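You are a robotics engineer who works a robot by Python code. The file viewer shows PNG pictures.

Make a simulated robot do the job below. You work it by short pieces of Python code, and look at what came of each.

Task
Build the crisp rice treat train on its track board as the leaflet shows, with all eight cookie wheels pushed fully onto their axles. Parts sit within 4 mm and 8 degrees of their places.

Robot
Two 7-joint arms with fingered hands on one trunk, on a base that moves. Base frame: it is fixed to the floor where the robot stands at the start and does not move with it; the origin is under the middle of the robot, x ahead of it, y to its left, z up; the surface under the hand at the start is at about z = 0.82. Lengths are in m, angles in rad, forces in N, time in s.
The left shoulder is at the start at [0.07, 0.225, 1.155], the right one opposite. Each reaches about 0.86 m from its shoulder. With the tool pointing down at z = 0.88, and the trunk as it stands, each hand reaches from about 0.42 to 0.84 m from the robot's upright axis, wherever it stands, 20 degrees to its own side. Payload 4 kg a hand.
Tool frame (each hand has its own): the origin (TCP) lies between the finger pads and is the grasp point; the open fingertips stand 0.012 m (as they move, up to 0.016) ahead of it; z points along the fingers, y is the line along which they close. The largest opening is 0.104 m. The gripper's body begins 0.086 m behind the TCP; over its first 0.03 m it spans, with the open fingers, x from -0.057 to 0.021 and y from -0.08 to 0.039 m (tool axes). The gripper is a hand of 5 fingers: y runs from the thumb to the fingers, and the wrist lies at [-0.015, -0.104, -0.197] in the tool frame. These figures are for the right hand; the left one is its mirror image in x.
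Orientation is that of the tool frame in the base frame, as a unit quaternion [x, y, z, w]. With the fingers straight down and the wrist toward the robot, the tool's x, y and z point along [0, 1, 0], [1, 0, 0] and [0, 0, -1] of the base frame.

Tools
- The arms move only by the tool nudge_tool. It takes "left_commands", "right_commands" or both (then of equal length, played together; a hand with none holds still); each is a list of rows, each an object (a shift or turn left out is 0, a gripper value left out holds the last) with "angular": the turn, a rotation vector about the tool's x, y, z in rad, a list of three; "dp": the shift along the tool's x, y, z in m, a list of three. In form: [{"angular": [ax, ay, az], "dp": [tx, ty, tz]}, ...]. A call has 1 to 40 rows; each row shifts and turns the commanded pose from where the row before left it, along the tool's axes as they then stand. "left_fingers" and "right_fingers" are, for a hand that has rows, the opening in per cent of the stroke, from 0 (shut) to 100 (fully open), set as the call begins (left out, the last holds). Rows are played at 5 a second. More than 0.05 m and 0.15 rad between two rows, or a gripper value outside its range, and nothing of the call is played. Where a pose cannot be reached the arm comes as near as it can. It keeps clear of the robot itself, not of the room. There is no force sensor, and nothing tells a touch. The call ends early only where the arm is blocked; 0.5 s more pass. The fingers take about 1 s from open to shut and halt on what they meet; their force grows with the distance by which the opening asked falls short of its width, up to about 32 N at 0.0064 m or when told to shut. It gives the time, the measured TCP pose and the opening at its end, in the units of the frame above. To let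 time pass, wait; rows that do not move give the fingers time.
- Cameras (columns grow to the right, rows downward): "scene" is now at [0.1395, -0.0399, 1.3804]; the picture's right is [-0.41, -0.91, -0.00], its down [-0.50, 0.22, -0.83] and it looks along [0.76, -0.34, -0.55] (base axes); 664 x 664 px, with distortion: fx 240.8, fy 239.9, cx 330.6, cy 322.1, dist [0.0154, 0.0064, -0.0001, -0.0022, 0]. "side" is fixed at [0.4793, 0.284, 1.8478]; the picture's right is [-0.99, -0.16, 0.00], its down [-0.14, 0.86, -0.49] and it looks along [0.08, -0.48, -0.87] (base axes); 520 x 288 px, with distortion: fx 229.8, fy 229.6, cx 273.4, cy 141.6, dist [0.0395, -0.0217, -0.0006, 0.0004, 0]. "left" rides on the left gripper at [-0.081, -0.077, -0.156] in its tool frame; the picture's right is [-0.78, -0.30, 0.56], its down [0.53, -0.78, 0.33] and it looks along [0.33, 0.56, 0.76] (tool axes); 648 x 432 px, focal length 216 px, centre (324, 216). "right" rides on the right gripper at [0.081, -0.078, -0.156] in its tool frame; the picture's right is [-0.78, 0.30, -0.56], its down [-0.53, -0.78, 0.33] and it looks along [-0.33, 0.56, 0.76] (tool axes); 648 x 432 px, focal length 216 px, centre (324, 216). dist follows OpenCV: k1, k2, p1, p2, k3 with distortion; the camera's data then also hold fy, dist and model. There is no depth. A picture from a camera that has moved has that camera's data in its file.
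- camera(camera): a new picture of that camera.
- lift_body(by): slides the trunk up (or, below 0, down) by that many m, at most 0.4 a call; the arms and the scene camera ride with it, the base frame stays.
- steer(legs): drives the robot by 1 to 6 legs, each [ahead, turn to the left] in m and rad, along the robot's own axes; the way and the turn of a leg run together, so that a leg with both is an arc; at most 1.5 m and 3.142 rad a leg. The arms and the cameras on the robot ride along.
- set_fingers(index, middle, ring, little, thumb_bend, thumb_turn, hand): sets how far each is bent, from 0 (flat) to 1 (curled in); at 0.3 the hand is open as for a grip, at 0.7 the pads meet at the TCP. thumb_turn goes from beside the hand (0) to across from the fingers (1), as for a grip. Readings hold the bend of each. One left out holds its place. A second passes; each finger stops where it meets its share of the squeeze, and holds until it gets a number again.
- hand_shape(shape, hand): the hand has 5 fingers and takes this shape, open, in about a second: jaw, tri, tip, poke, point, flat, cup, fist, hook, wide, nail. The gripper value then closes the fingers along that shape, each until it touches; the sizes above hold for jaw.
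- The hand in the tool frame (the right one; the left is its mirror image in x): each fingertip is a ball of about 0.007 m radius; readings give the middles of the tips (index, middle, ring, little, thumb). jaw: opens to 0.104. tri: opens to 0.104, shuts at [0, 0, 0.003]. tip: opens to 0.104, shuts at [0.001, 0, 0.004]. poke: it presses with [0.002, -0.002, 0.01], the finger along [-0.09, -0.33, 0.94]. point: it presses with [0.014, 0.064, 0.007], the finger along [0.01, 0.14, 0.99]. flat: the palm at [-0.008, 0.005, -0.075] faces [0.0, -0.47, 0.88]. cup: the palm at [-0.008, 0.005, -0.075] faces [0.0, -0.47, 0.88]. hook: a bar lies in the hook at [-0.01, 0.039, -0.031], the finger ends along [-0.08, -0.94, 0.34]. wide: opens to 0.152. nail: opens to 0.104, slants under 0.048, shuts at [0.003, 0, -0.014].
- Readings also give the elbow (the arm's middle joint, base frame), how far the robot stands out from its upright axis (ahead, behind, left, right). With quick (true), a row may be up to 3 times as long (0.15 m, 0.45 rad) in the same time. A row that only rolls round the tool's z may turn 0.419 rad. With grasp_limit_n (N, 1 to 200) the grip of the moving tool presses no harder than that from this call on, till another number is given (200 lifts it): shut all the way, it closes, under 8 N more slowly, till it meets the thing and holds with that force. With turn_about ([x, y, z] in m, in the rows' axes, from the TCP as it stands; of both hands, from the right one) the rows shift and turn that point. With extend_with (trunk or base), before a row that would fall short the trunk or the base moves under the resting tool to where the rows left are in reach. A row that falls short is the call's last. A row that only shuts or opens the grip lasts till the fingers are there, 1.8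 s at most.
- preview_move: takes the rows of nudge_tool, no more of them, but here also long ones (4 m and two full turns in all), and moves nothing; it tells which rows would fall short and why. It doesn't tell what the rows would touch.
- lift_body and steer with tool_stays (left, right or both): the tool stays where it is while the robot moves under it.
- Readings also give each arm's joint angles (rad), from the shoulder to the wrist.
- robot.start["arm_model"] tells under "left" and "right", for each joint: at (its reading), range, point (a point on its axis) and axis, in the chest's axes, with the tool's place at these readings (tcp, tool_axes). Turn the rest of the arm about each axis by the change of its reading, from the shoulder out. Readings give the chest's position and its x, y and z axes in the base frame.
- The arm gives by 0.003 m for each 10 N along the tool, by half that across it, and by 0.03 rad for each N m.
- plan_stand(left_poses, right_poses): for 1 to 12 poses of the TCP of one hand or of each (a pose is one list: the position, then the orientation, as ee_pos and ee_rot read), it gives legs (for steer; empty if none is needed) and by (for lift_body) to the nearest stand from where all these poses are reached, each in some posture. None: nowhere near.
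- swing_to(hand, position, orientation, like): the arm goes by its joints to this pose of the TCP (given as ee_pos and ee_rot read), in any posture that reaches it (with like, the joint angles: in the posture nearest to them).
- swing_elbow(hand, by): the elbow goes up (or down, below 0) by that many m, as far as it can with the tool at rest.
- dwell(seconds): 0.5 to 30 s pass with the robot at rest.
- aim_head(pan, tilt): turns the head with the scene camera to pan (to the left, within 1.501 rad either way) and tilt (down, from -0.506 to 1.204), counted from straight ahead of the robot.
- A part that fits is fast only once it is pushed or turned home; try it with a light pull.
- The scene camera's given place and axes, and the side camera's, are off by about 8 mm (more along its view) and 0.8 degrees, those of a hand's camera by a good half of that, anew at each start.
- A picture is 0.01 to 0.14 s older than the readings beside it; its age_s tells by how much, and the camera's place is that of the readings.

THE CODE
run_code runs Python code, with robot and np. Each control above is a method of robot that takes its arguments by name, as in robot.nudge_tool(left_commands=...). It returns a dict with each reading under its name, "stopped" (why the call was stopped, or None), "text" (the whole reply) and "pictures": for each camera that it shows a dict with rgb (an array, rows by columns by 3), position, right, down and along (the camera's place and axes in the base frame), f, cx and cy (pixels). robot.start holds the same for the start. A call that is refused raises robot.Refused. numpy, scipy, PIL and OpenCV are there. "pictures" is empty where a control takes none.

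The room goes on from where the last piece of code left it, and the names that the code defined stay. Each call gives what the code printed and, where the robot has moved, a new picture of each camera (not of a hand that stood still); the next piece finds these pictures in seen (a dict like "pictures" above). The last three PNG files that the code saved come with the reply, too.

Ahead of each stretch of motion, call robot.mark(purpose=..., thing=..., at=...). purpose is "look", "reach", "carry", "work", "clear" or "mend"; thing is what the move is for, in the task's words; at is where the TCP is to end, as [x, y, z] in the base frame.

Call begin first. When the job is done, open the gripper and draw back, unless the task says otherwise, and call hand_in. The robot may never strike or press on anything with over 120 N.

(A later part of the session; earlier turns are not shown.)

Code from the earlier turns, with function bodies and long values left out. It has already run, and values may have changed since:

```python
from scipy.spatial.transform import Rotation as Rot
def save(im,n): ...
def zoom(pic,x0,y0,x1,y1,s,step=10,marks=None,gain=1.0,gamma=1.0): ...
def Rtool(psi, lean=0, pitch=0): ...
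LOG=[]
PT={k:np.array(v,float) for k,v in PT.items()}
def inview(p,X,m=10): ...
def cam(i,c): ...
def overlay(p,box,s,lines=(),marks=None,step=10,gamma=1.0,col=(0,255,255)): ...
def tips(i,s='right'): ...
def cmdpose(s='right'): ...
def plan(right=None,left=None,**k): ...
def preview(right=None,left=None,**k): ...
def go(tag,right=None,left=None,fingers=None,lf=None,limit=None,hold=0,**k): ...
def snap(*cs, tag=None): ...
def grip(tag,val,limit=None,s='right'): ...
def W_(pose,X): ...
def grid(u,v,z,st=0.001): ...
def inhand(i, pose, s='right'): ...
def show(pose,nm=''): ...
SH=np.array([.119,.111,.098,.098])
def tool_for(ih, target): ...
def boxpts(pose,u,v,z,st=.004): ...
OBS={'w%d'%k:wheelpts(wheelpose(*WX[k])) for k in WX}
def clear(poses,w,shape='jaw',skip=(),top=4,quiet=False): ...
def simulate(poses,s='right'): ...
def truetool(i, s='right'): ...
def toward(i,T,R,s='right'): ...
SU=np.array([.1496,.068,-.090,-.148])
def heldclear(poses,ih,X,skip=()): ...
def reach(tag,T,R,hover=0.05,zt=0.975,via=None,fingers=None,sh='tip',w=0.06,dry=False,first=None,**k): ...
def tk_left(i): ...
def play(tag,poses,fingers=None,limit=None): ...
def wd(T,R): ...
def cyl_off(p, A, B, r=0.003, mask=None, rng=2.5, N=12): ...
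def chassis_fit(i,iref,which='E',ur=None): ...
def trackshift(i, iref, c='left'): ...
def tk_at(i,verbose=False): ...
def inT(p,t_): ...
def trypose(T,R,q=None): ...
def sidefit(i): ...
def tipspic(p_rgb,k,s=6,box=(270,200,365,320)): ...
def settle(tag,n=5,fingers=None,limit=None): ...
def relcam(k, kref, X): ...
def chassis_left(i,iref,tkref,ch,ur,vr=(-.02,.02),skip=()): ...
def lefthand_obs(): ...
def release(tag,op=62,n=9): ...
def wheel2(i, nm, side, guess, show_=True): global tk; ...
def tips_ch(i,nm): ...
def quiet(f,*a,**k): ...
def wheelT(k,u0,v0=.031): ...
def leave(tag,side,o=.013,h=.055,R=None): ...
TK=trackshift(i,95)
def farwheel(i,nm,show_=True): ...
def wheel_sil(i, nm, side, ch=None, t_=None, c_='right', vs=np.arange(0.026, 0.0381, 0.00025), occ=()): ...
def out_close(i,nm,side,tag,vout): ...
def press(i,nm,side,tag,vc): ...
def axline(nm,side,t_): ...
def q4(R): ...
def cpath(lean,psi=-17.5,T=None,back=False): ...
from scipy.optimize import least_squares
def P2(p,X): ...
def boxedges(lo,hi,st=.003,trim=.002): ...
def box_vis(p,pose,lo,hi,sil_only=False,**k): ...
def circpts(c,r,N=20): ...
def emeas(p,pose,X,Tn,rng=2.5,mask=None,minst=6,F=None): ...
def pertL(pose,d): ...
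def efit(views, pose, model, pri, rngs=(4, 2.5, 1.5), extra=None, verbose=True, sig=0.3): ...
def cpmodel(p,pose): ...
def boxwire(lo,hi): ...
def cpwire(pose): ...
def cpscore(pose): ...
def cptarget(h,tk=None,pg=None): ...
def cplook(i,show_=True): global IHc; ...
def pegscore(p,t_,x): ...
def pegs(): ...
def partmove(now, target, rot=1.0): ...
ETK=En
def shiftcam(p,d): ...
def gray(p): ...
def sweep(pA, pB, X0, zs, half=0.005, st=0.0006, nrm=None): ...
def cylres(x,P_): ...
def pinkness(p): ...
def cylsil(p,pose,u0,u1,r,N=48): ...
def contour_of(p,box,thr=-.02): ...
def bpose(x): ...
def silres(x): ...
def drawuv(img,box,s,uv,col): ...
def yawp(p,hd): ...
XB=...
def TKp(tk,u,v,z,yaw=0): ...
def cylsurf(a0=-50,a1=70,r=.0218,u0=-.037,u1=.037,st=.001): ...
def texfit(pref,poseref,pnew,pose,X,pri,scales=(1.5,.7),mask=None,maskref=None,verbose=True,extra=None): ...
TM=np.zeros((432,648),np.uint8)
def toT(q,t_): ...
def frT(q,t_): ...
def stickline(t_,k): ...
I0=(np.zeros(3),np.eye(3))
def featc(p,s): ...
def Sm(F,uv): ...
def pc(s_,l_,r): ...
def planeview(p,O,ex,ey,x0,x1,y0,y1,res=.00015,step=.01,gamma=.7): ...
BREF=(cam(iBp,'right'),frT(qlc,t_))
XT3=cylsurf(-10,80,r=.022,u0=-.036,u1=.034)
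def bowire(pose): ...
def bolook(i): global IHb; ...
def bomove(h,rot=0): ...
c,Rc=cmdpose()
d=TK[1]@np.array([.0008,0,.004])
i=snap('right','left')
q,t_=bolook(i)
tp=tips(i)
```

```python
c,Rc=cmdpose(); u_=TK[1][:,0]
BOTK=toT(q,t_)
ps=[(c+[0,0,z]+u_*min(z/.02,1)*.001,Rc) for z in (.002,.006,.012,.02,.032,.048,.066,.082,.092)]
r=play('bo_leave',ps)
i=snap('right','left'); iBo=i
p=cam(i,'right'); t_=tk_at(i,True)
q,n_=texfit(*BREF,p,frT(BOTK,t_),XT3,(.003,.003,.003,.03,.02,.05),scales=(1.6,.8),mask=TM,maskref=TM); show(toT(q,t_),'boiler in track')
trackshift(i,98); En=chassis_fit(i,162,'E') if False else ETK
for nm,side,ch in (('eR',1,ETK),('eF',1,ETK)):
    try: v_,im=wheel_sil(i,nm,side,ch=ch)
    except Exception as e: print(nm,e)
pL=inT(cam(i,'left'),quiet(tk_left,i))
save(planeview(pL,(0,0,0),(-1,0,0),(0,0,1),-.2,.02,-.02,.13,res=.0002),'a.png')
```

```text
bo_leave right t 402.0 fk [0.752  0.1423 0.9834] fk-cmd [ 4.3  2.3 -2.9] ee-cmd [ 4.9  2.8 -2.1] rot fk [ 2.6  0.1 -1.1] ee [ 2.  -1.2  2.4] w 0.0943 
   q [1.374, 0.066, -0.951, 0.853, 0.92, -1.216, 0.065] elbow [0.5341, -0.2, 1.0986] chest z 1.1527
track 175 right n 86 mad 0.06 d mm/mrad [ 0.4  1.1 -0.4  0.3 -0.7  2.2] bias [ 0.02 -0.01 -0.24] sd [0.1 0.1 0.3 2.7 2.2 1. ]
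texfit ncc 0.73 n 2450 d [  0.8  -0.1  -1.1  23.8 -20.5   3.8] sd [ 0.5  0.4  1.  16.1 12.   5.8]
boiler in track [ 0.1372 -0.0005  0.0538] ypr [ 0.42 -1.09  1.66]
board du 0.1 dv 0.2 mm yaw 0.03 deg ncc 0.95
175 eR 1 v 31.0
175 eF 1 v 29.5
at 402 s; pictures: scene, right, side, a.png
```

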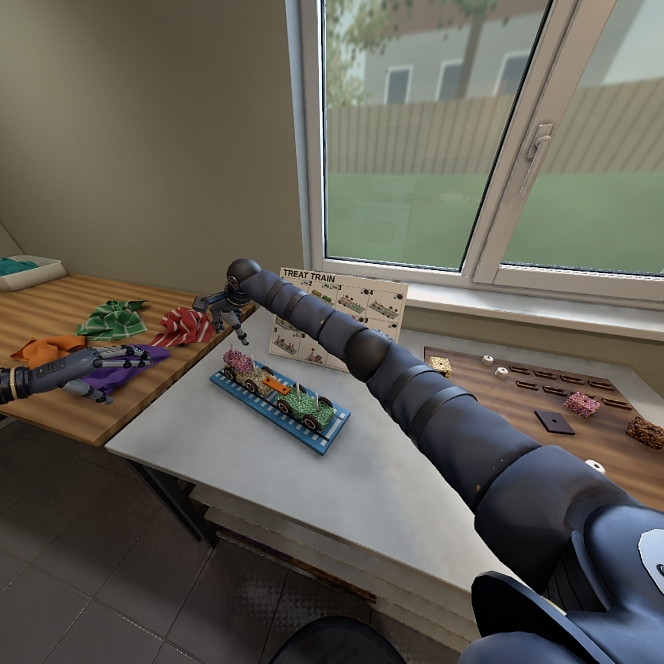

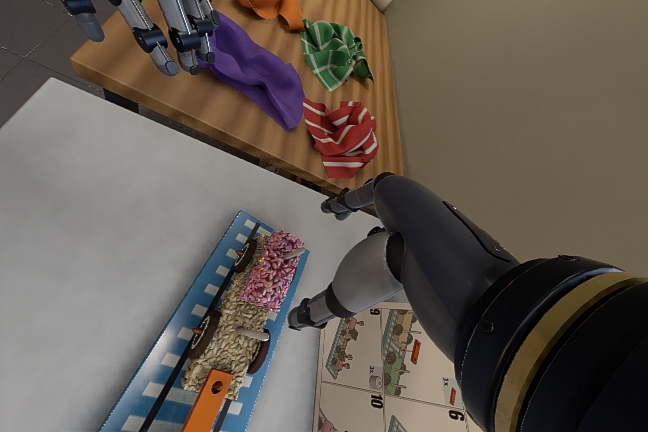

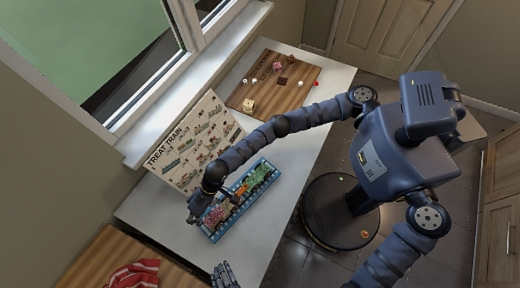

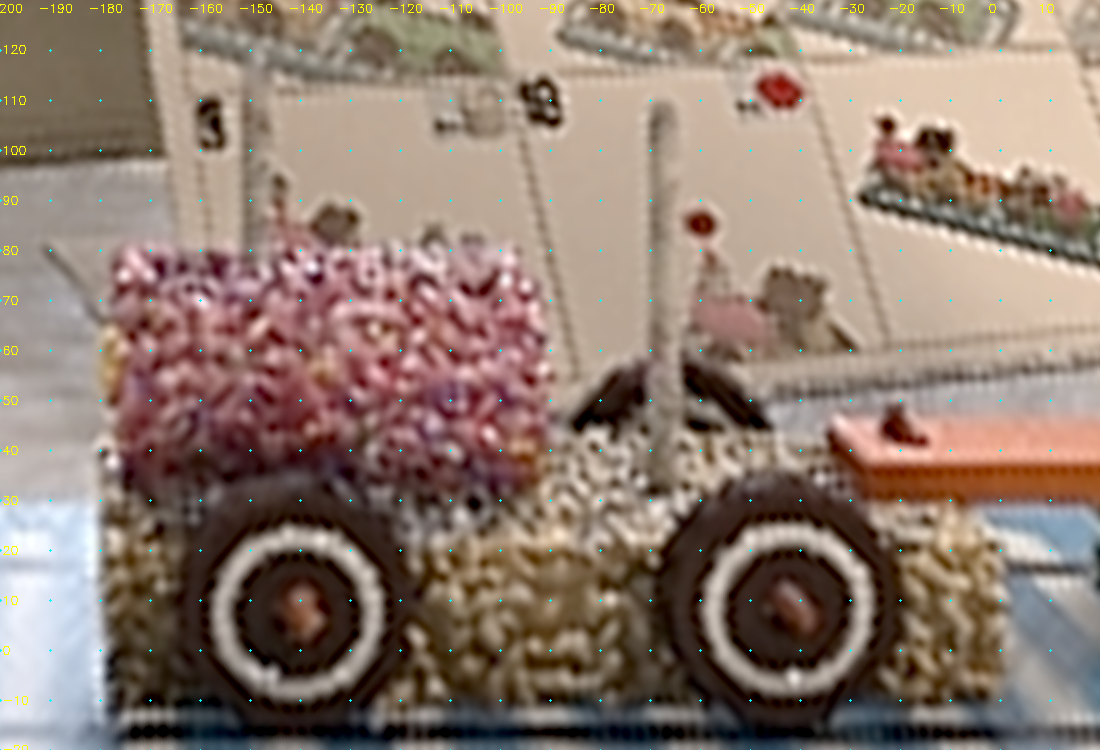

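```python
BOTK=(np.array([.137,-.0004,.0548]),np.eye(3))
OBS['boiler_on']=W_(frT(BOTK,TK),XB*np.array([1.02,1.03,1.05]))
cc=PT['cab']; L_=[]
for k in range(len(LOG)):
    try: p=cam(k,'right')
    except Exception: continue
    uv=P2(p,cc-[0,0,.03])[0]
    if inview(p,cc-[0,0,.03],20) and np.linalg.norm(p['position']-cc)<.36 and not TM[int(uv[1]),int(uv[0])]: L_.append((round(float(np.linalg.norm(p['position']-cc)),2),k,np.round(uv),np.round(p['position']-cc,3)))
L_.sort(key=lambda a:a[0])
for a in L_[:30]: print(a)
Rk=Rot.from_euler('z',-8,degrees=True).as_matrix()
ims=[]
for k in (136,102,113):
    p=cam(k,'right'); ims.append(planeview(p,cc,Rk[:,0],Rk[:,1],-.04,.04,-.04,.04,res=.00016,gamma=.9))
ims2=[]
for k in (125,102,113):
    p=cam(k,'right'); ims2.append(planeview(p,cc-Rk[:,0]*.025,-Rk[:,1],(0,0,1),-.04,.04,-.07,.01,res=.00016,gamma=.8))
n=min(m.shape[0] for m in ims+ims2); n2=min(m.shape[1] for m in ims+ims2)
save(np.vstack([np.hstack([m[:n,:n2] for m in ims]),np.hstack([m[:n,:n2] for m in ims2])]),'a.png')
```

```text
(0.14, 136, array([199.,  34.]), array([-0.057, -0.063,  0.107]))
(0.23, 30, array([307., 123.]), array([-0.195,  0.036,  0.121]))
(0.23, 31, array([309., 123.]), array([-0.195,  0.037,  0.12 ]))
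(0.23, 103, array([325., 192.]), array([-0.167, -0.121,  0.099]))
(0.23, 104, array([325., 192.]), array([-0.166, -0.12 ,  0.099]))
(0.24, 102, array([303., 216.]), array([-0.16 , -0.118,  0.142]))
(0.26, 29, array([286., 154.]), array([-0.192,  0.039,  0.175]))
(0.27, 32, array([284., 154.]), array([-0.194,  0.037,  0.18 ]))
(0.28, 18, array([361., 141.]), array([-0.154, -0.196,  0.119]))
(0.28, 19, array([362., 141.]), array([-0.155, -0.196,  0.119]))
(0.28, 114, array([367.,  65.]), array([-0.239,  0.043,  0.142]))
(0.28, 115, array([366.,  65.]), array([-0.239,  0.042,  0.142]))
(0.29, 20, array([345., 155.]), array([-0.156, -0.197,  0.152]))
(0.29, 21, array([344., 156.]), array([-0.155, -0.196,  0.153]))
(0.29, 47, array([411., 349.]), array([-0.224, -0.064,  0.178]))
(0.3, 125, array([332., 248.]), array([-0.284,  0.016,  0.09 ]))
(0.31, 17, array([332., 168.]), array([-0.155, -0.192,  0.182]))
(0.31, 113, array([347.,  95.]), array([-0.237,  0.044,  0.189]))
(0.34, 82, array([338.,  28.]), array([-0.141, -0.292,  0.095]))
(0.35, 59, array([371.,  77.]), array([-0.205, -0.279,  0.046]))
(0.35, 60, array([372.,  77.]), array([-0.204, -0.28 ,  0.046]))
(0.36, 58, array([339.,  86.]), array([-0.205, -0.279,  0.091]))
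at 402 s; pictures: a.png
```

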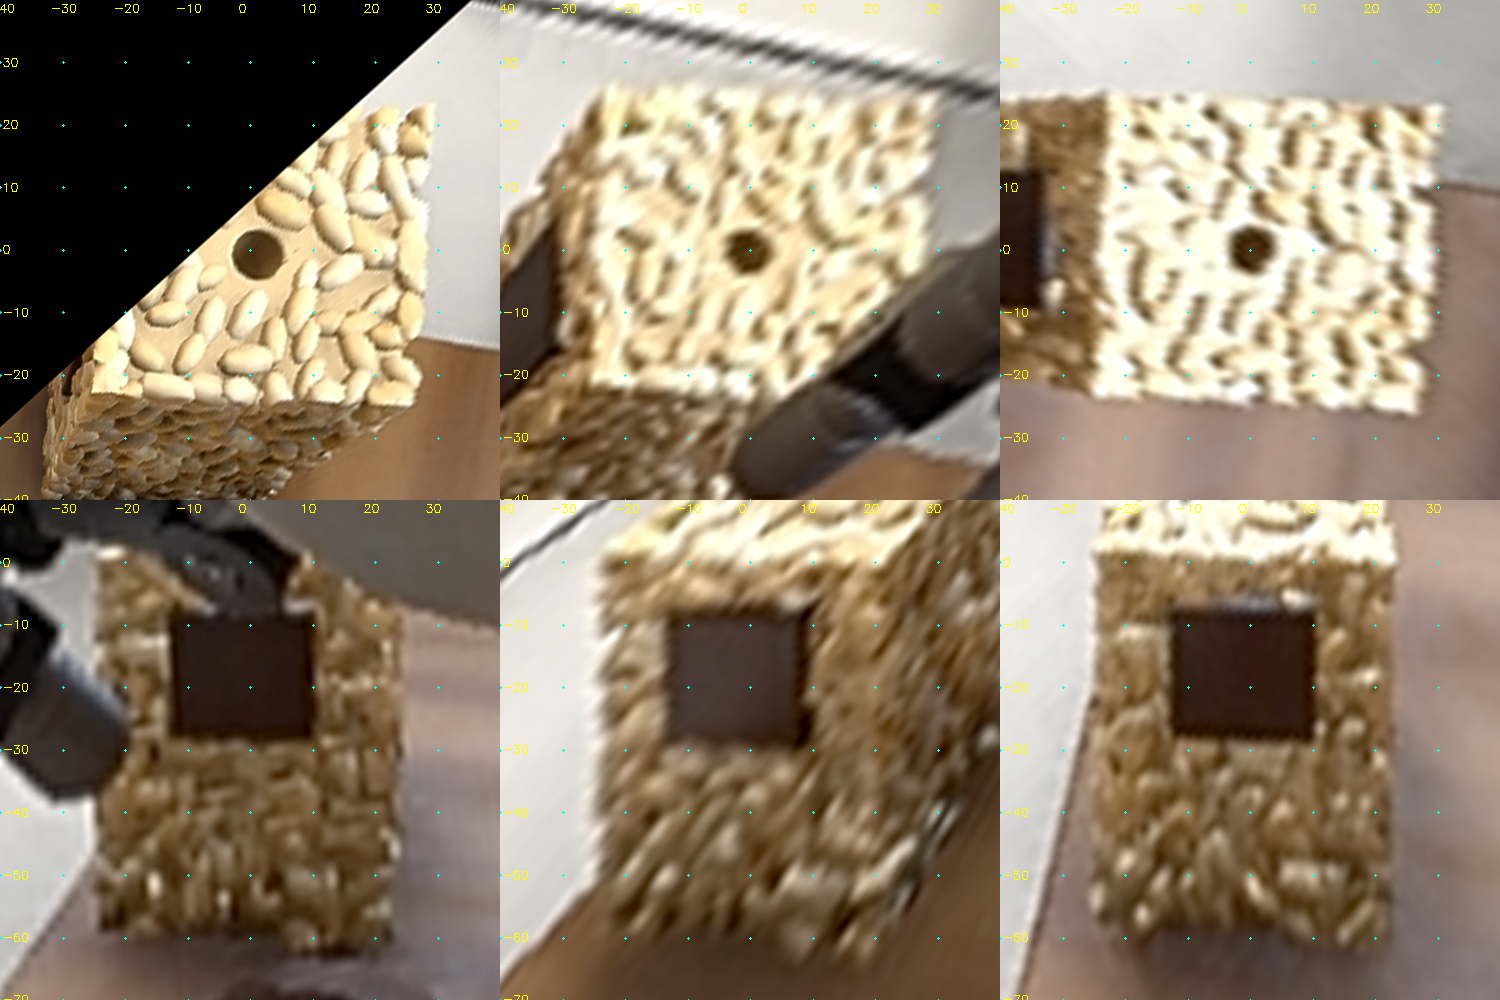

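```python
CB0=yawp(PT['cab'],-10.5)
XCab=boxpts((np.zeros(3),np.eye(3)),(-.0265,.0265),(-.024,.024),(-.06,.001))
Rg_=Rtool(-10.5); Tg=CB0[0]+[0,0,-.017]-Rg_@np.array([-.0005,0,.0035])
ih_=(Rg_.T@(CB0[0]-Tg),Rg_.T@CB0[1])
ps=[tool_for(ih_,TKp(TK,SU[1],0,.032+.06+h,-90)) for h in (0,.02,.04,.06,.08,.095)]
for w in (.054,.075): clear(ps,w,'tri',top=5)
for T_,R_ in (ps[0],ps[-1]): print(round(wd(T_,R_),3),trypose(T_,R_)[:3])
c,Rc=cmdpose()
first=[(np.r_[c[:2]+[-.012,-.02],.995],Rc)]; via=[(np.array([.675,-.17,.995]),Rtool(22))]
Th=Tg-[.003,.002,-.002]
reach('cab_reach',Th,Rg_,hover=.05,first=first,via=via,sh='tri',w=.094,dry=True)
```

```text
clear mm [('s1', 16.7, 7), ('boiler_on', 17.2, 2), ('on_eR-1', 19.6, 5), ('on_eR1', 21.2, 14), ('engine', 36.4, 14)]
clear mm [('s1', 16.7, 7), ('on_eR-1', 21.0, 5), ('on_eR1', 23.5, 14), ('boiler_on', 23.8, 2), ('engine', 38.0, 5)]
0.597 (array([ 1.4843, -0.0365, -1.5576,  0.8766,  0.8811, -1.7384,  1.8719]), np.float64(2.4818071150451026e-06), np.float64(0.2687348287557092))
0.597 (array([ 1.7319, -0.0432, -1.7108,  0.8705,  1.1697, -1.76  ,  1.8406]), np.float64(2.2904020467860137e-06), np.float64(0.24708078164816105))
17 rows
clear mm [('s0', 29.1, 2), ('cab', 34.1, 5), ('leaflet', 34.8, 1), ('s1', 42.7, 14)]
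ik err 0.0000 margin 0.44 [ 1.12  1.62 -1.22  1.89  1.01 -1.08  1.03] elbow z 1.16
not played
at 402 s; pictures: none, as the robot has not moved
```

```python
robot.mark(purpose='reach',thing='tan cab',at=[float(x) for x in Tg])
via=[(np.array([.665,-.17,.995]),Rtool(22))]
reach('cab_reach',Th,Rg_,hover=.05,first=first,via=via,sh='tri',w=.094,fingers=72)
i=snap('right'); iKh=i; p=cam(i,'right')
def cabwire(pose):
    L=[W_(pose,l) for l in boxwire((-.025,-.023,-.06),(.025,.023,0))]
    h=circpts((0,0,0),.004,24)[0]; L.append(W_(pose,np.vstack([h,h[:1]]))); return L
XKt=grid((-.022,.022),(-.02,.02),.0012) if False else np.array([[x,y,.0012] for x in np.arange(-.022,.0221,.001) for y in np.arange(-.02,.0201,.001)])
CB1,n_=texfit(cam(102,'right'),CB0,p,CB0,XKt[(XKt[:,0]-XKt[:,1])<.02],(.004,.004,.002,.004,.004,.02),scales=(2.5,1.4,.8),mask=TM); show(CB1,'cab')
save(np.hstack([zoom(p,250,195,350,315,7),overlay(p,(250,195,350,315),7,lines=cabwire(CB1))]),'a.png')
```

```text
17 rows
clear mm [('s0', 29.1, 2), ('cab', 34.1, 5), ('leaflet', 37.8, 1), ('s1', 42.9, 14)]
ik err 0.0000 margin 0.41 [ 1.12  1.62 -1.22  1.89  1.01 -1.08  1.03] elbow z 1.16
cab_reach right t 405.7 fk [ 0.7301 -0.4503  0.9249] fk-cmd [ 1.8  1.6 -4. ] ee-cmd [ 2.1  2.1 -3.4] rot fk [ 2.5  6.7 -1.2] ee [ 4.6  3.8 -1. ] w 0.0742 
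   q [0.565, 1.625, -0.698, 1.874, 1.025, -1.054, 1.054] elbow [0.376, -0.6269, 1.1636] chest z 1.1535
texfit ncc 0.69 n 1569 d [ 0.1  0.4 -0.6  0.2 -0.2  2.5] sd [ 0.6  0.6  1.4  4.   4.  10.1]
cab [ 0.7315 -0.4506  0.8898] ypr [-10.36  -0.01   0.01]
at 406 s; pictures: scene, right, side, a.png
```

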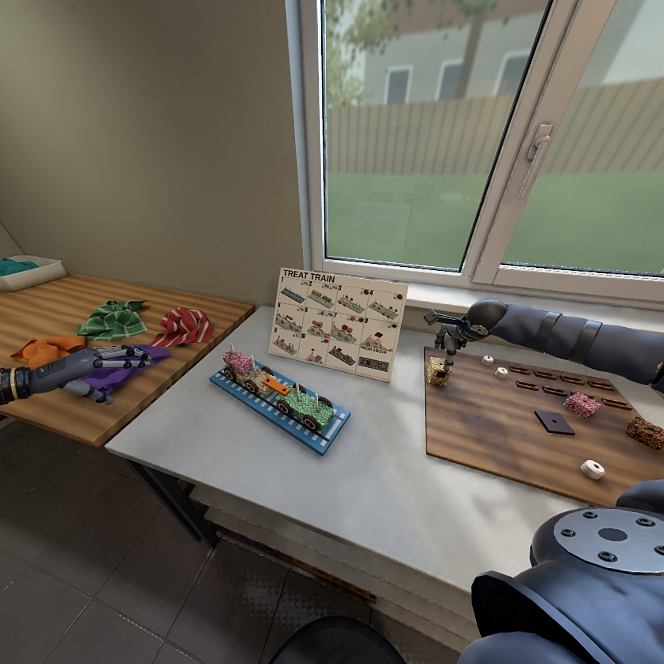

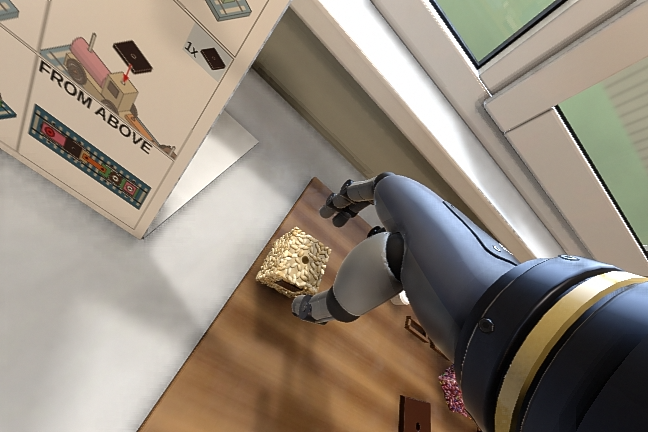

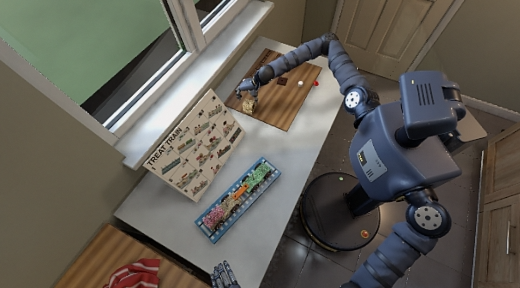

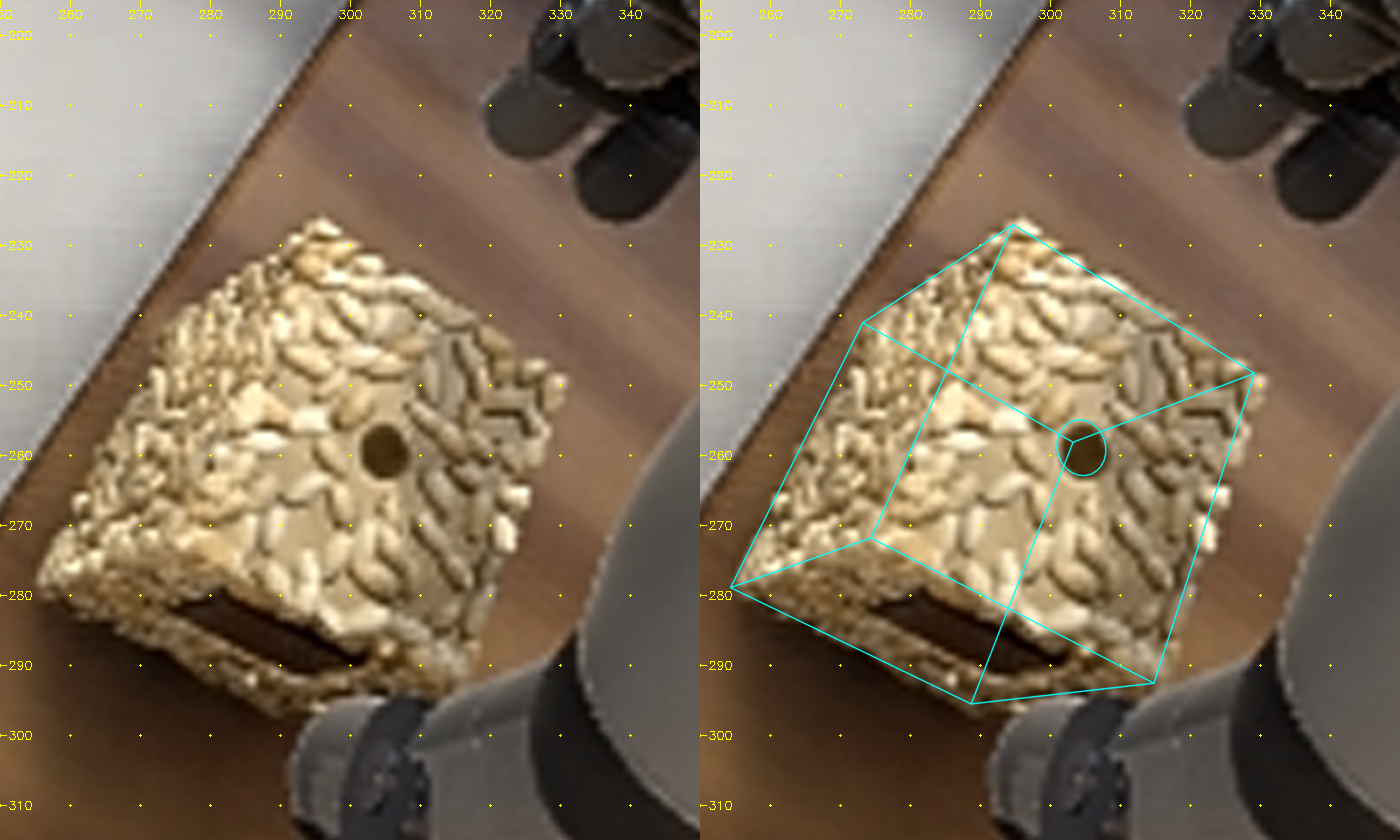

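```python
Rg_=Rtool(-10.4); Tg=CB1[0]+[0,0,-.017]-Rg_@np.array([-.0005,-.0005,.0035])
tg=toward(iKh,Tg,Rg_)
r=go('cab_down',right=[(np.r_[tg[0][:2],tg[0][2]+.03],tg[1]),tg],v=.07,blend=.01)
i=snap('right'); iKd=i; p=cam(i,'right')
XKs=np.array([[x,.0235,z] for x in np.arange(-.022,.0221,.001) for z in np.arange(-.055,-.003,.0015)])
XK=np.vstack([XKt,XKs])
CB2,n_=texfit(cam(iKh,'right'),CB1,p,CB1,XK,(.003,.003,.003,.004,.004,.006),scales=(2.5,1.4,.8),mask=TM,maskref=TM); show(CB2,'cab')
tp=tips(i); print('tips in cab frame mm\n',np.round((tp-CB2[0])@CB2[1]*1e3,1)[[0,1,4]])
save(overlay(p,(270,190,375,320),7,lines=cabwire(CB2)),'a.png')
```

```text
cab_down right t 407.2 fk [ 0.7332 -0.4487  0.8779] fk-cmd [ 3.3  3.2 -2.4] ee-cmd [ 3.7  3.6 -2.8] rot fk [ 6.   2.  -2.8] ee [ 5.1  3.6 -0.9] w 0.0742 
   q [0.506, 1.576, -0.756, 1.845, 0.909, -0.965, 1.133] elbow [0.3811, -0.6258, 1.1493] chest z 1.1535
texfit ncc 0.83 n 2892 d [-0.4  1.2  0.7  1.   1.5  2.3] sd [0.3 0.2 0.5 3.1 3.  3.8]
cab [ 0.7313 -0.4493  0.8905] ypr [-10.23   0.07   0.07]
tips in cab frame mm
 [[ 45.6  10.3 -16.4]
 [ 46.1  -8.  -16.6]
 [-43.1   1.1 -16. ]]
at 407 s; pictures: scene, right, side, a.png
```

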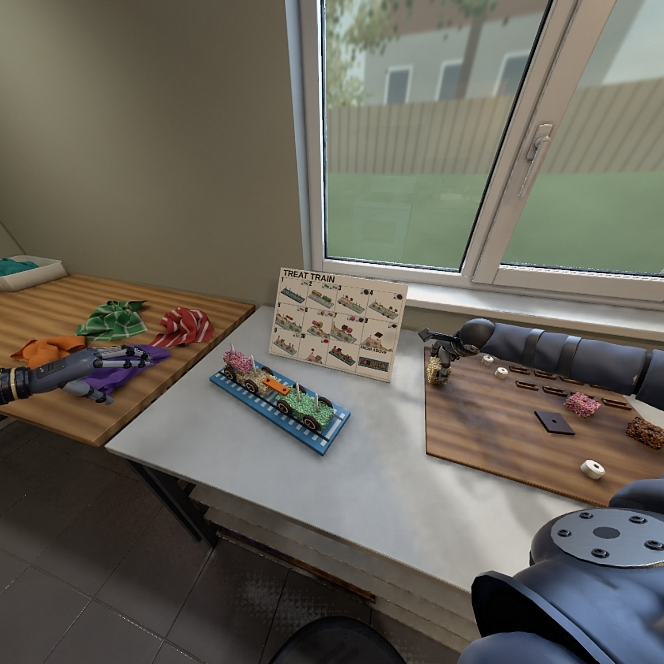

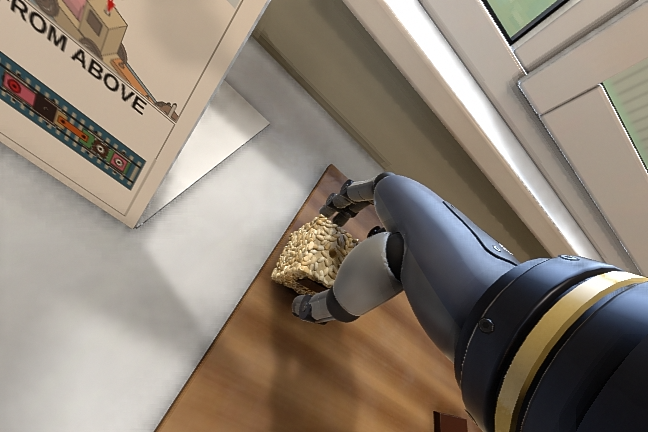

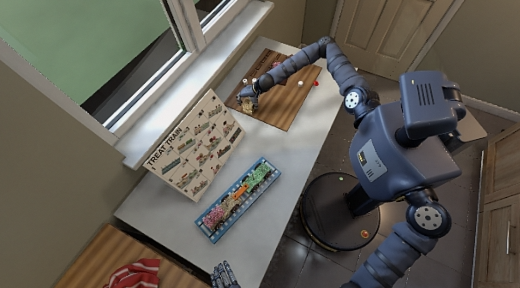

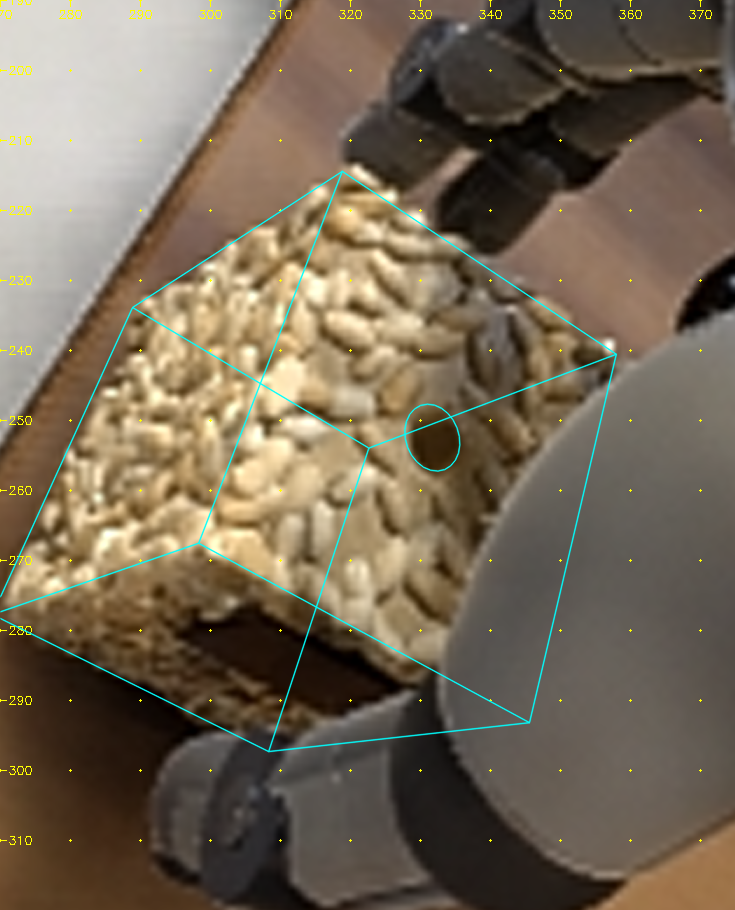

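```python
r=grip('cab_grip',0,14)
r=settle('cab_grip2',3)
i=snap('right'); iKg=i; p=cam(i,'right')
CB3,n_=texfit(cam(iKd,'right'),CB2,p,CB2,XK,(.003,.003,.002,.03,.03,.04),scales=(2.5,1.4,.8),mask=TM,maskref=TM); show(CB3,'cab')
tp=tips(i); print('tips in cab frame mm\n',np.round((tp-CB3[0])@CB3[1]*1e3,1)[[0,1,4]])
IHk=inhand(i,CB3); print(np.round(IHk[0]*1e3,1))
save(overlay(p,(270,190,375,320),7,lines=cabwire(CB3)),'a.png')
OBS.pop('cab',None)
Tq,Rq=tool_for(IHk,TKp(TK,SU[1],0,SH[1]+.06+.012,-90)); Tq=Tq-np.array([.003,.002,-.003]); print(Tq)
c,Rc=cmdpose()
wp=[(np.r_[c[:2]-[.003,0],.93],Rc),(np.array([.68,-.33,.99]),Rtool(-13)),(np.array([.665,-.08,1.02]),Rtool(-27)),(Tq+[-.004,-.012,.014],Rq),(Tq,Rq)]
pl=plan(wp,blend=.025)['right']; print(len(pl)); clear(pl[1:],.054,'tri',top=6); simulate(pl); heldclear(pl[2:],IHk,XCab)
preview(wp,blend=.025)
```

```text
cab_grip right t 409.1 fk [ 0.7337 -0.4495  0.8779] fk-cmd [ 3.6  2.4 -2.4] ee-cmd [ 3.7  3.4 -3.1] rot fk [ 5.5  1.9 -4.7] ee [ 5.1  3.6 -0.9] w 0.0454 
   q [0.506, 1.576, -0.756, 1.843, 0.909, -0.965, 1.133] elbow [0.3811, -0.6258, 1.1493] chest z 1.1535
   tips [[0.0095, 0.0305, 0.0036], [-0.0081, 0.0298, 0.0039], [-0.0248, -0.0064, -0.061], [-0.0359, -0.0069, -0.0659], [-0.0007, -0.0319, 0.0029]] [0.52, 0.52, 0.99, 0.99, 0.53, 1.0]
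cab_grip2 t 410.0 w 0.0454 tips [[0.0095, 0.0305, 0.0036], [-0.0007, -0.0319, 0.0029]] [0.52, 0.53, 1.0, 1.0, 0.53, 1.0]
texfit ncc 0.89 n 2923 d [ 1.2 -0.6  0.3 -3.2  2.9 -2.7] sd [0.2 0.2 0.3 3.3 3.1 3.6]
cab [ 0.7324 -0.4502  0.8908] ypr [-10.38   0.24  -0.11]
tips in cab frame mm
 [[ 31.7  10.3 -16.2]
 [ 31.2  -8.1 -16.1]
 [-30.7   0.2 -16.1]]
[ -0.8  -1.  -12.9]
[0.7084 0.0821 1.0066]
17
clear mm [('s1', 56.6, 14), ('leaflet', 75.2, 2), ('s2', 77.2, 14), ('s3', 83.3, 14), ('s0', 86.9, 2), ('boiler_on', 89.7, 2)]
ik err 0.0000 margin 0.13 [ 1.79 -0.04 -1.83  0.91  1.28 -1.71  1.88] elbow z 1.22
held clear mm [('s1', 15.0), ('s2', 45.5), ('boiler_on', 48.1), ('s3', 58.5)]
17 rows: every row is in reach
right fingertips at the last pose, as now bent (base frame): [[0.742, 0.075, 1.001], [0.732, 0.06, 1.001], [0.693, 0.066, 1.07], [0.686, 0.056, 1.075], [0.685, 0.102, 1.002]]
at 410 s; pictures: scene, right, side, a.png
```

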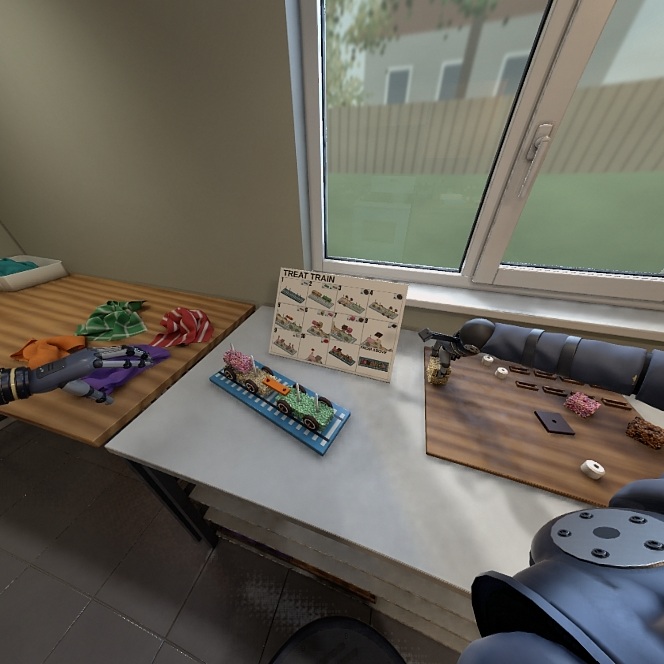

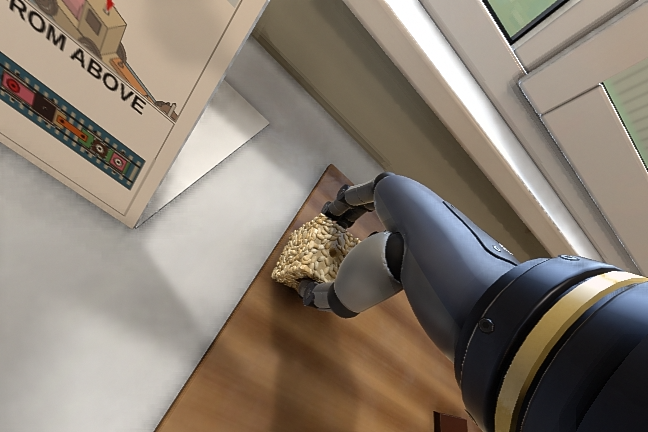

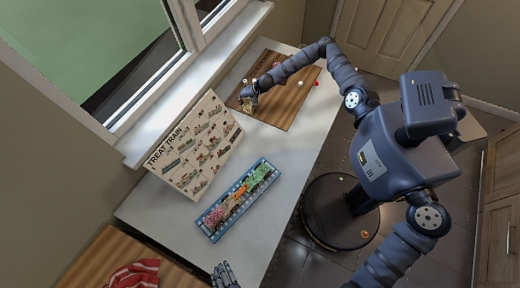

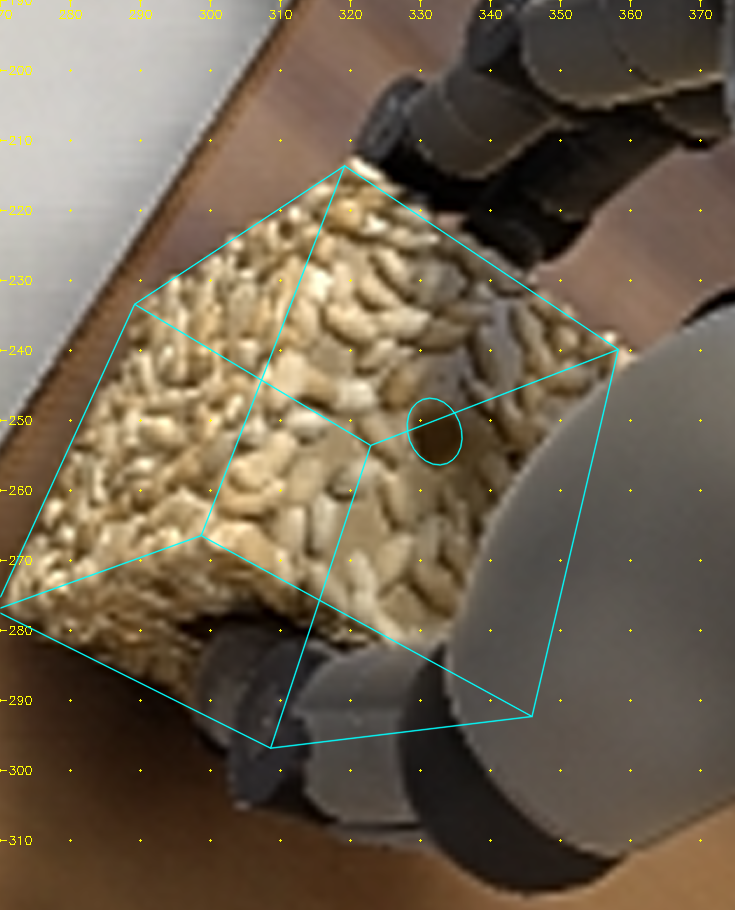

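```python
robot.mark(purpose='carry',thing='tan cab',at=[float(x) for x in tool_for(IHk,TKp(TK,SU[1],0,.092,-90))[0]])
wp=[(np.r_[c[:2]-[.003,0],.93],Rc),(np.array([.68,-.33,.985]),Rtool(-13)),(np.array([.675,-.08,1.015]),Rtool(-27)),(Tq+[-.004,-.012,.012],Rq),(Tq,Rq)]
heldclear(plan(wp,blend=.025)['right'][2:],IHk,XCab)
r=go('cab_carry',right=wp,blend=.025)
i=snap('right','left')
def holecentre(p,pose,z=0,r=.004,c=(0,0)):
    X,Tn=circpts((c[0],c[1],z),r,24); X,uv,n=emeas(p,pose,X,Tn,rng=2.0,mask=TM,minst=4)
    f=lambda d:((P2(p,W_(pose,(X-[c[0],c[1],z])*(1+d[2]/r)+[c[0]+d[0],c[1]+d[1],z]))-uv)*n).sum(1)
    s=least_squares(lambda y:f((y-1)*.01),np.ones(3),loss='soft_l1',f_scale=.3,diff_step=1e-3); d=(s.x-1)*.01
    return np.r_[c[0]+d[0],c[1]+d[1]],r+d[2],len(X)
for k,ps_ in ((iKh,CB1),(iKd,CB2),(iKg,CB3)): print(k,holecentre(cam(k,'right'),ps_))
hc=holecentre(cam(iKg,'right'),CB3)[0]
KREF=(cam(iKg,'right'),(W_(CB3,np.array([[hc[0],hc[1],0]]))[0],CB3[1])); IHk=inhand(iKg,KREF[1])
def stickoff(p,t_,k,z0,z1):
    try: o=cyl_off(inT(p,t_),np.array([SU[k],0,z0]),np.array([SU[k],0,z1])); return o
    except Exception as e: return e
def cablook(i):
    global IHk
    p=cam(i,'right'); tl=truetool(i)
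    q,n_=texfit(*KREF,p,(tl[0]+tl[1]@IHk[0],tl[1]@IHk[1]),XK,(.002,.002,.001,.03,.03,.02),scales=(1.4,.8),mask=TM,maskref=TM); IHk=inhand(i,q)
    t_=tk_at(i,True); ql=toT(q,t_); hs=W_(ql,np.array([[0,0,0],[0,0,-.06]]))
    print('in hand',np.round(IHk[0]*1e3,1),'hole top',np.round((hs[0]-[SU[1],0,0])*1e3,1),'bottom',np.round((hs[1]-[SU[1],0,0])*1e3,1),'ypr',np.round(Rot.from_matrix(ql[1]).as_euler('ZYX',degrees=True),1))
    pL=inT(cam(i,'left'),quiet(tk_left,i)); z=round(ql[0][2]-.03,3)
    a=overlay(p,(235,170,385,330),5,lines=cabwire(q)+[stickline(t_,k) for k in (0,1,2)]+[W_(q,np.array([[0,0,0],[0,0,-.06]]))])
    u,v=P2(pL,hs[1])[0].astype(int)
    b=overlay(pL,(u-50,v-55,u+30,v+25),10,lines=cabwire(ql)+[stickline(I0,1),hs])
    h=min(len(a),len(b)); save(np.hstack([a[:h],b[:h]]),'a.png')
    return q,t_
q,t_=cablook(i)
```

```text
held clear mm [('s1', 15.0), ('s2', 43.1), ('boiler_on', 48.1), ('s3', 58.7)]
cab_carry right t 413.7 fk [0.7116 0.0853 1.004 ] fk-cmd [ 2.7  2.5 -2.6] ee-cmd [ 2.9  3.  -3.9] rot fk [-1.1  2.4  2.5] ee [-1.7  1.4  0.8] w 0.0454 
   q [1.703, -0.04, -1.66, 0.873, 1.105, -1.78, 1.834] elbow [0.5172, -0.1672, 1.1942] chest z 1.1517
176 (array([-0.0004, -0.0008]), np.float64(0.003818344386744259), 24)
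177 (array([-0.0003, -0.0005]), np.float64(0.003654235104208624), 24)
179 (array([-0.0004, -0.0005]), np.float64(0.0036206068645074662), 24)
texfit ncc 0.59 n 2903 d [ -0.3   0.6  -0.  -10.4  -5.4  -7.5] sd [0.2 0.2 0.4 3.3 3.4 3.8]
track 180 right n 93 mad 0.06 d mm/mrad [ 1.5  0.1  0.4 -0.2 -1.2  2.5] bias [ 0.11  0.08 -0.3 ] sd [0.1 0.2 0.2 2.9 1.5 0.8]
in hand [ -0.6  -1.8 -12.9] hole top [ -0.1   0.9 182.3] bottom [ -0.9   0.7 122.3] ypr [-90.4  -0.2  -0.8]
at 414 s; pictures: scene, right, side, a.png
```

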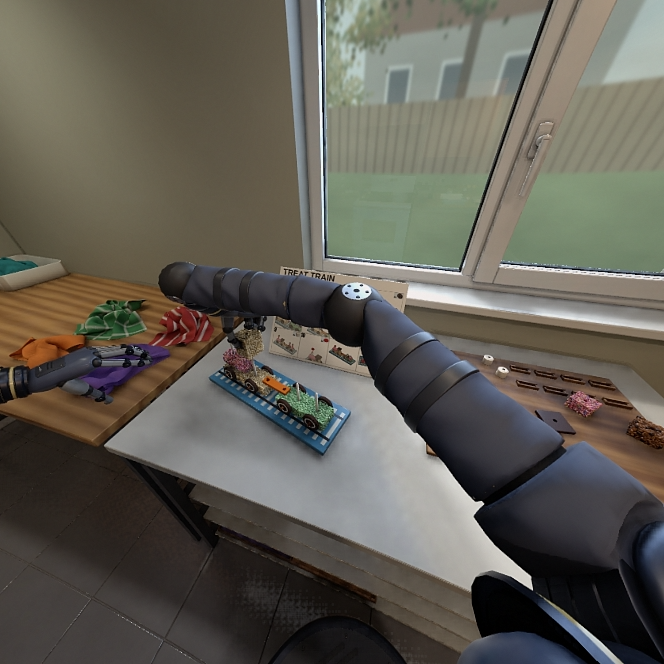

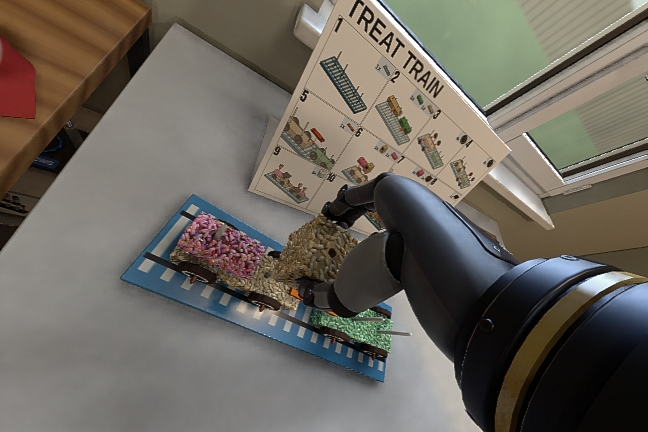

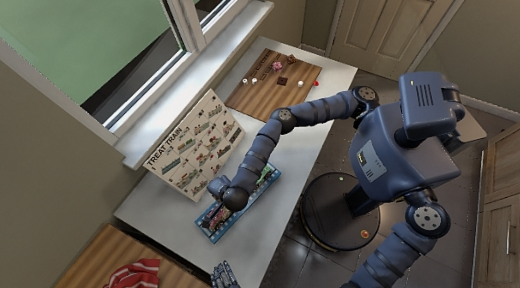

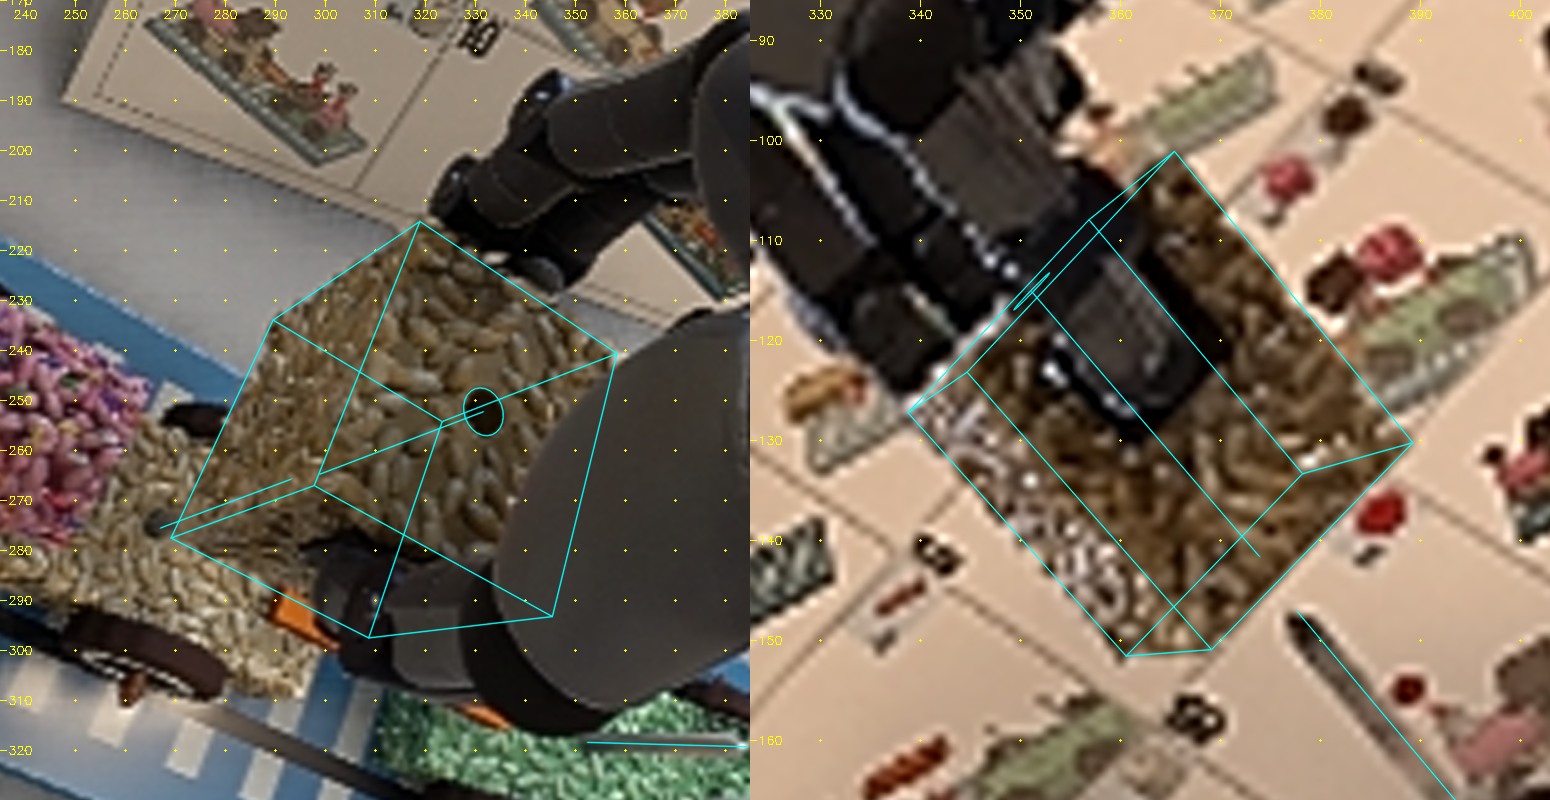

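```python
iKp=i
pR=inT(cam(i,'right'),t_); pL=inT(cam(i,'left'),quiet(tk_left,i))
def stickview(p,k,z0,z1,half=.012,res=.0001):
    d=p['position'][:2]-[SU[k],0]; d/=np.linalg.norm(d); ex=np.array([-d[1],d[0],0])
    return planeview(p,(SU[k],0,0),ex,(0,0,1),-half,half,z0,z1,res=res,step=.005),ex
ims=[]
for p_,k,z0,z1 in ((pR,1,.015,.085),(pR,0,.06,.13),(pR,2,.035,.105),(pL,1,.06,.13),(pL,0,.06,.13),(pL,2,.035,.105)):
    im,ex=stickview(p_,k,z0,z1); print(k,np.round(ex,2)); ims.append(im[:699,:239])
save(np.hstack(ims),'a.png')
save(planeview(pL,(0,.025,0),(-1,0,0),(0,0,1),-.11,-.03,.1,.2,res=.00012,step=.005),'b.png'); print(np.round(pL['position'],3))
```

```text
1 [-0.7   0.71  0.  ]
0 [-1.   -0.02  0.  ]
2 [-0.32  0.95  0.  ]
1 [-0.96  0.29  0.  ]
0 [-1.    0.09  0.  ]
2 [-0.82  0.58  0.  ]
[0.185 0.389 0.197]
at 414 s; pictures: a.png, b.png
```

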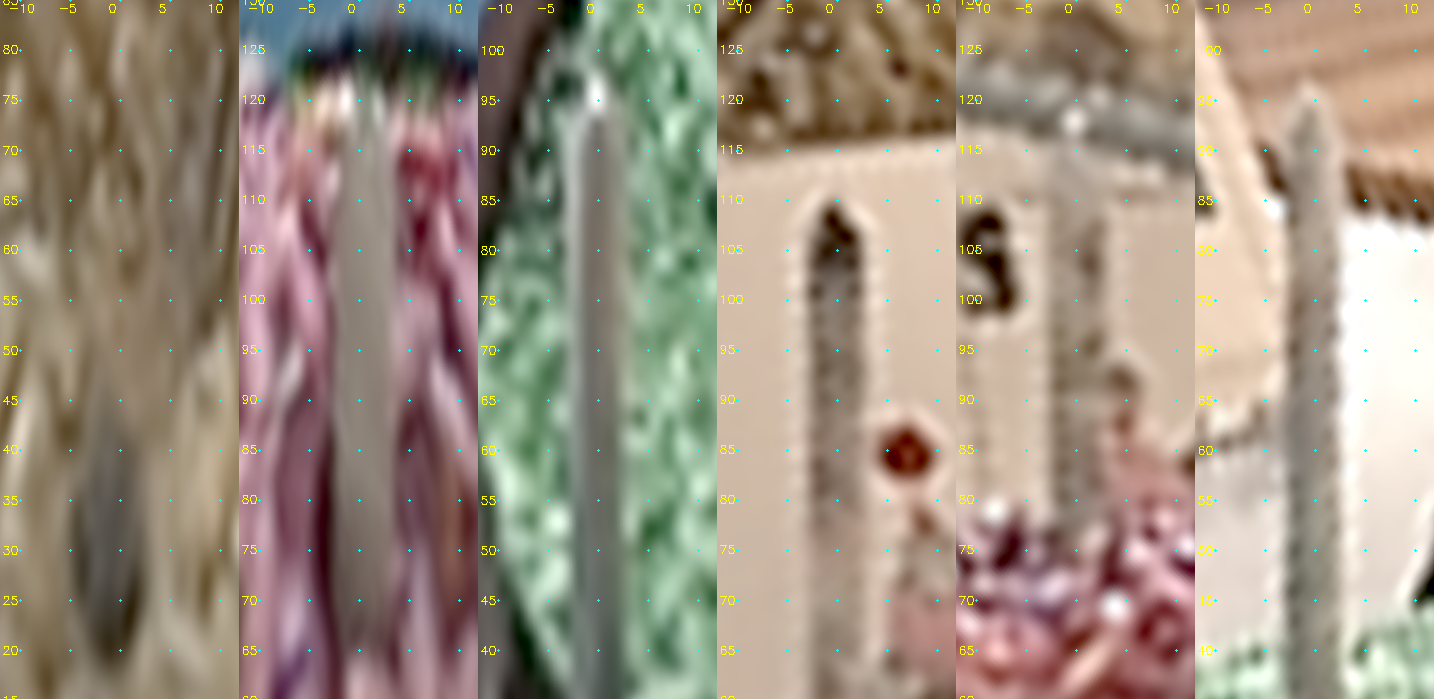

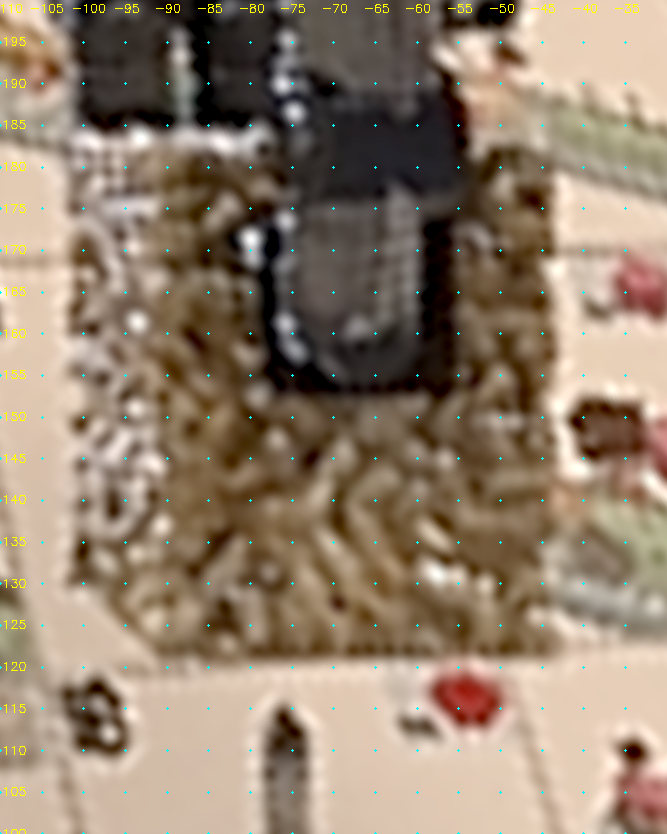

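```python
def cabmove(h,rot=0): return partmove(q,TKp(t_,SU[1],0,.0315+.06+h,-90),rot=rot)
r=go('cab_in1',right=[cabmove(.083,.7),cabmove(.056,.7)],v=.025)
i=snap('right','left'); q,t_=cablook(i); trackshift(i,98)
```

```text
cab_in1 right t 415.8 fk [0.713  0.0837 0.9706] fk-cmd [ 3.6  1.  -1.2] ee-cmd [ 3.3  0.3 -1.9] rot fk [ 0.8 -2.8 -1.3] ee [ 1.4 -2.3 -1.9] w 0.0454 
   q [1.646, -0.017, -1.669, 0.915, 1.068, -1.742, 1.883] elbow [0.5253, -0.1735, 1.1745] chest z 1.1517
texfit ncc 0.60 n 2902 d [-0.1 -0.7 -0.4 19.3 15.2  5.7] sd [0.2 0.2 0.4 3.6 3.8 4. ]
track 181 right n 85 mad 0.06 d mm/mrad [ 1.7 -0.3  0.5 -0.4 -1.6  2.7] bias [ 0.08  0.09 -0.29] sd [0.1 0.2 0.2 2.9 1.4 0.7]
in hand [ -1.3  -1.9 -12.5] hole top [ -1.6  -0.6 148.4] bottom [-0.5  0.  88.4] ypr [-90.    0.6   1.1]
board du -0.1 dv -0.1 mm yaw -0.00 deg ncc 0.94
at 416 s; pictures: scene, right, side, a.png
```

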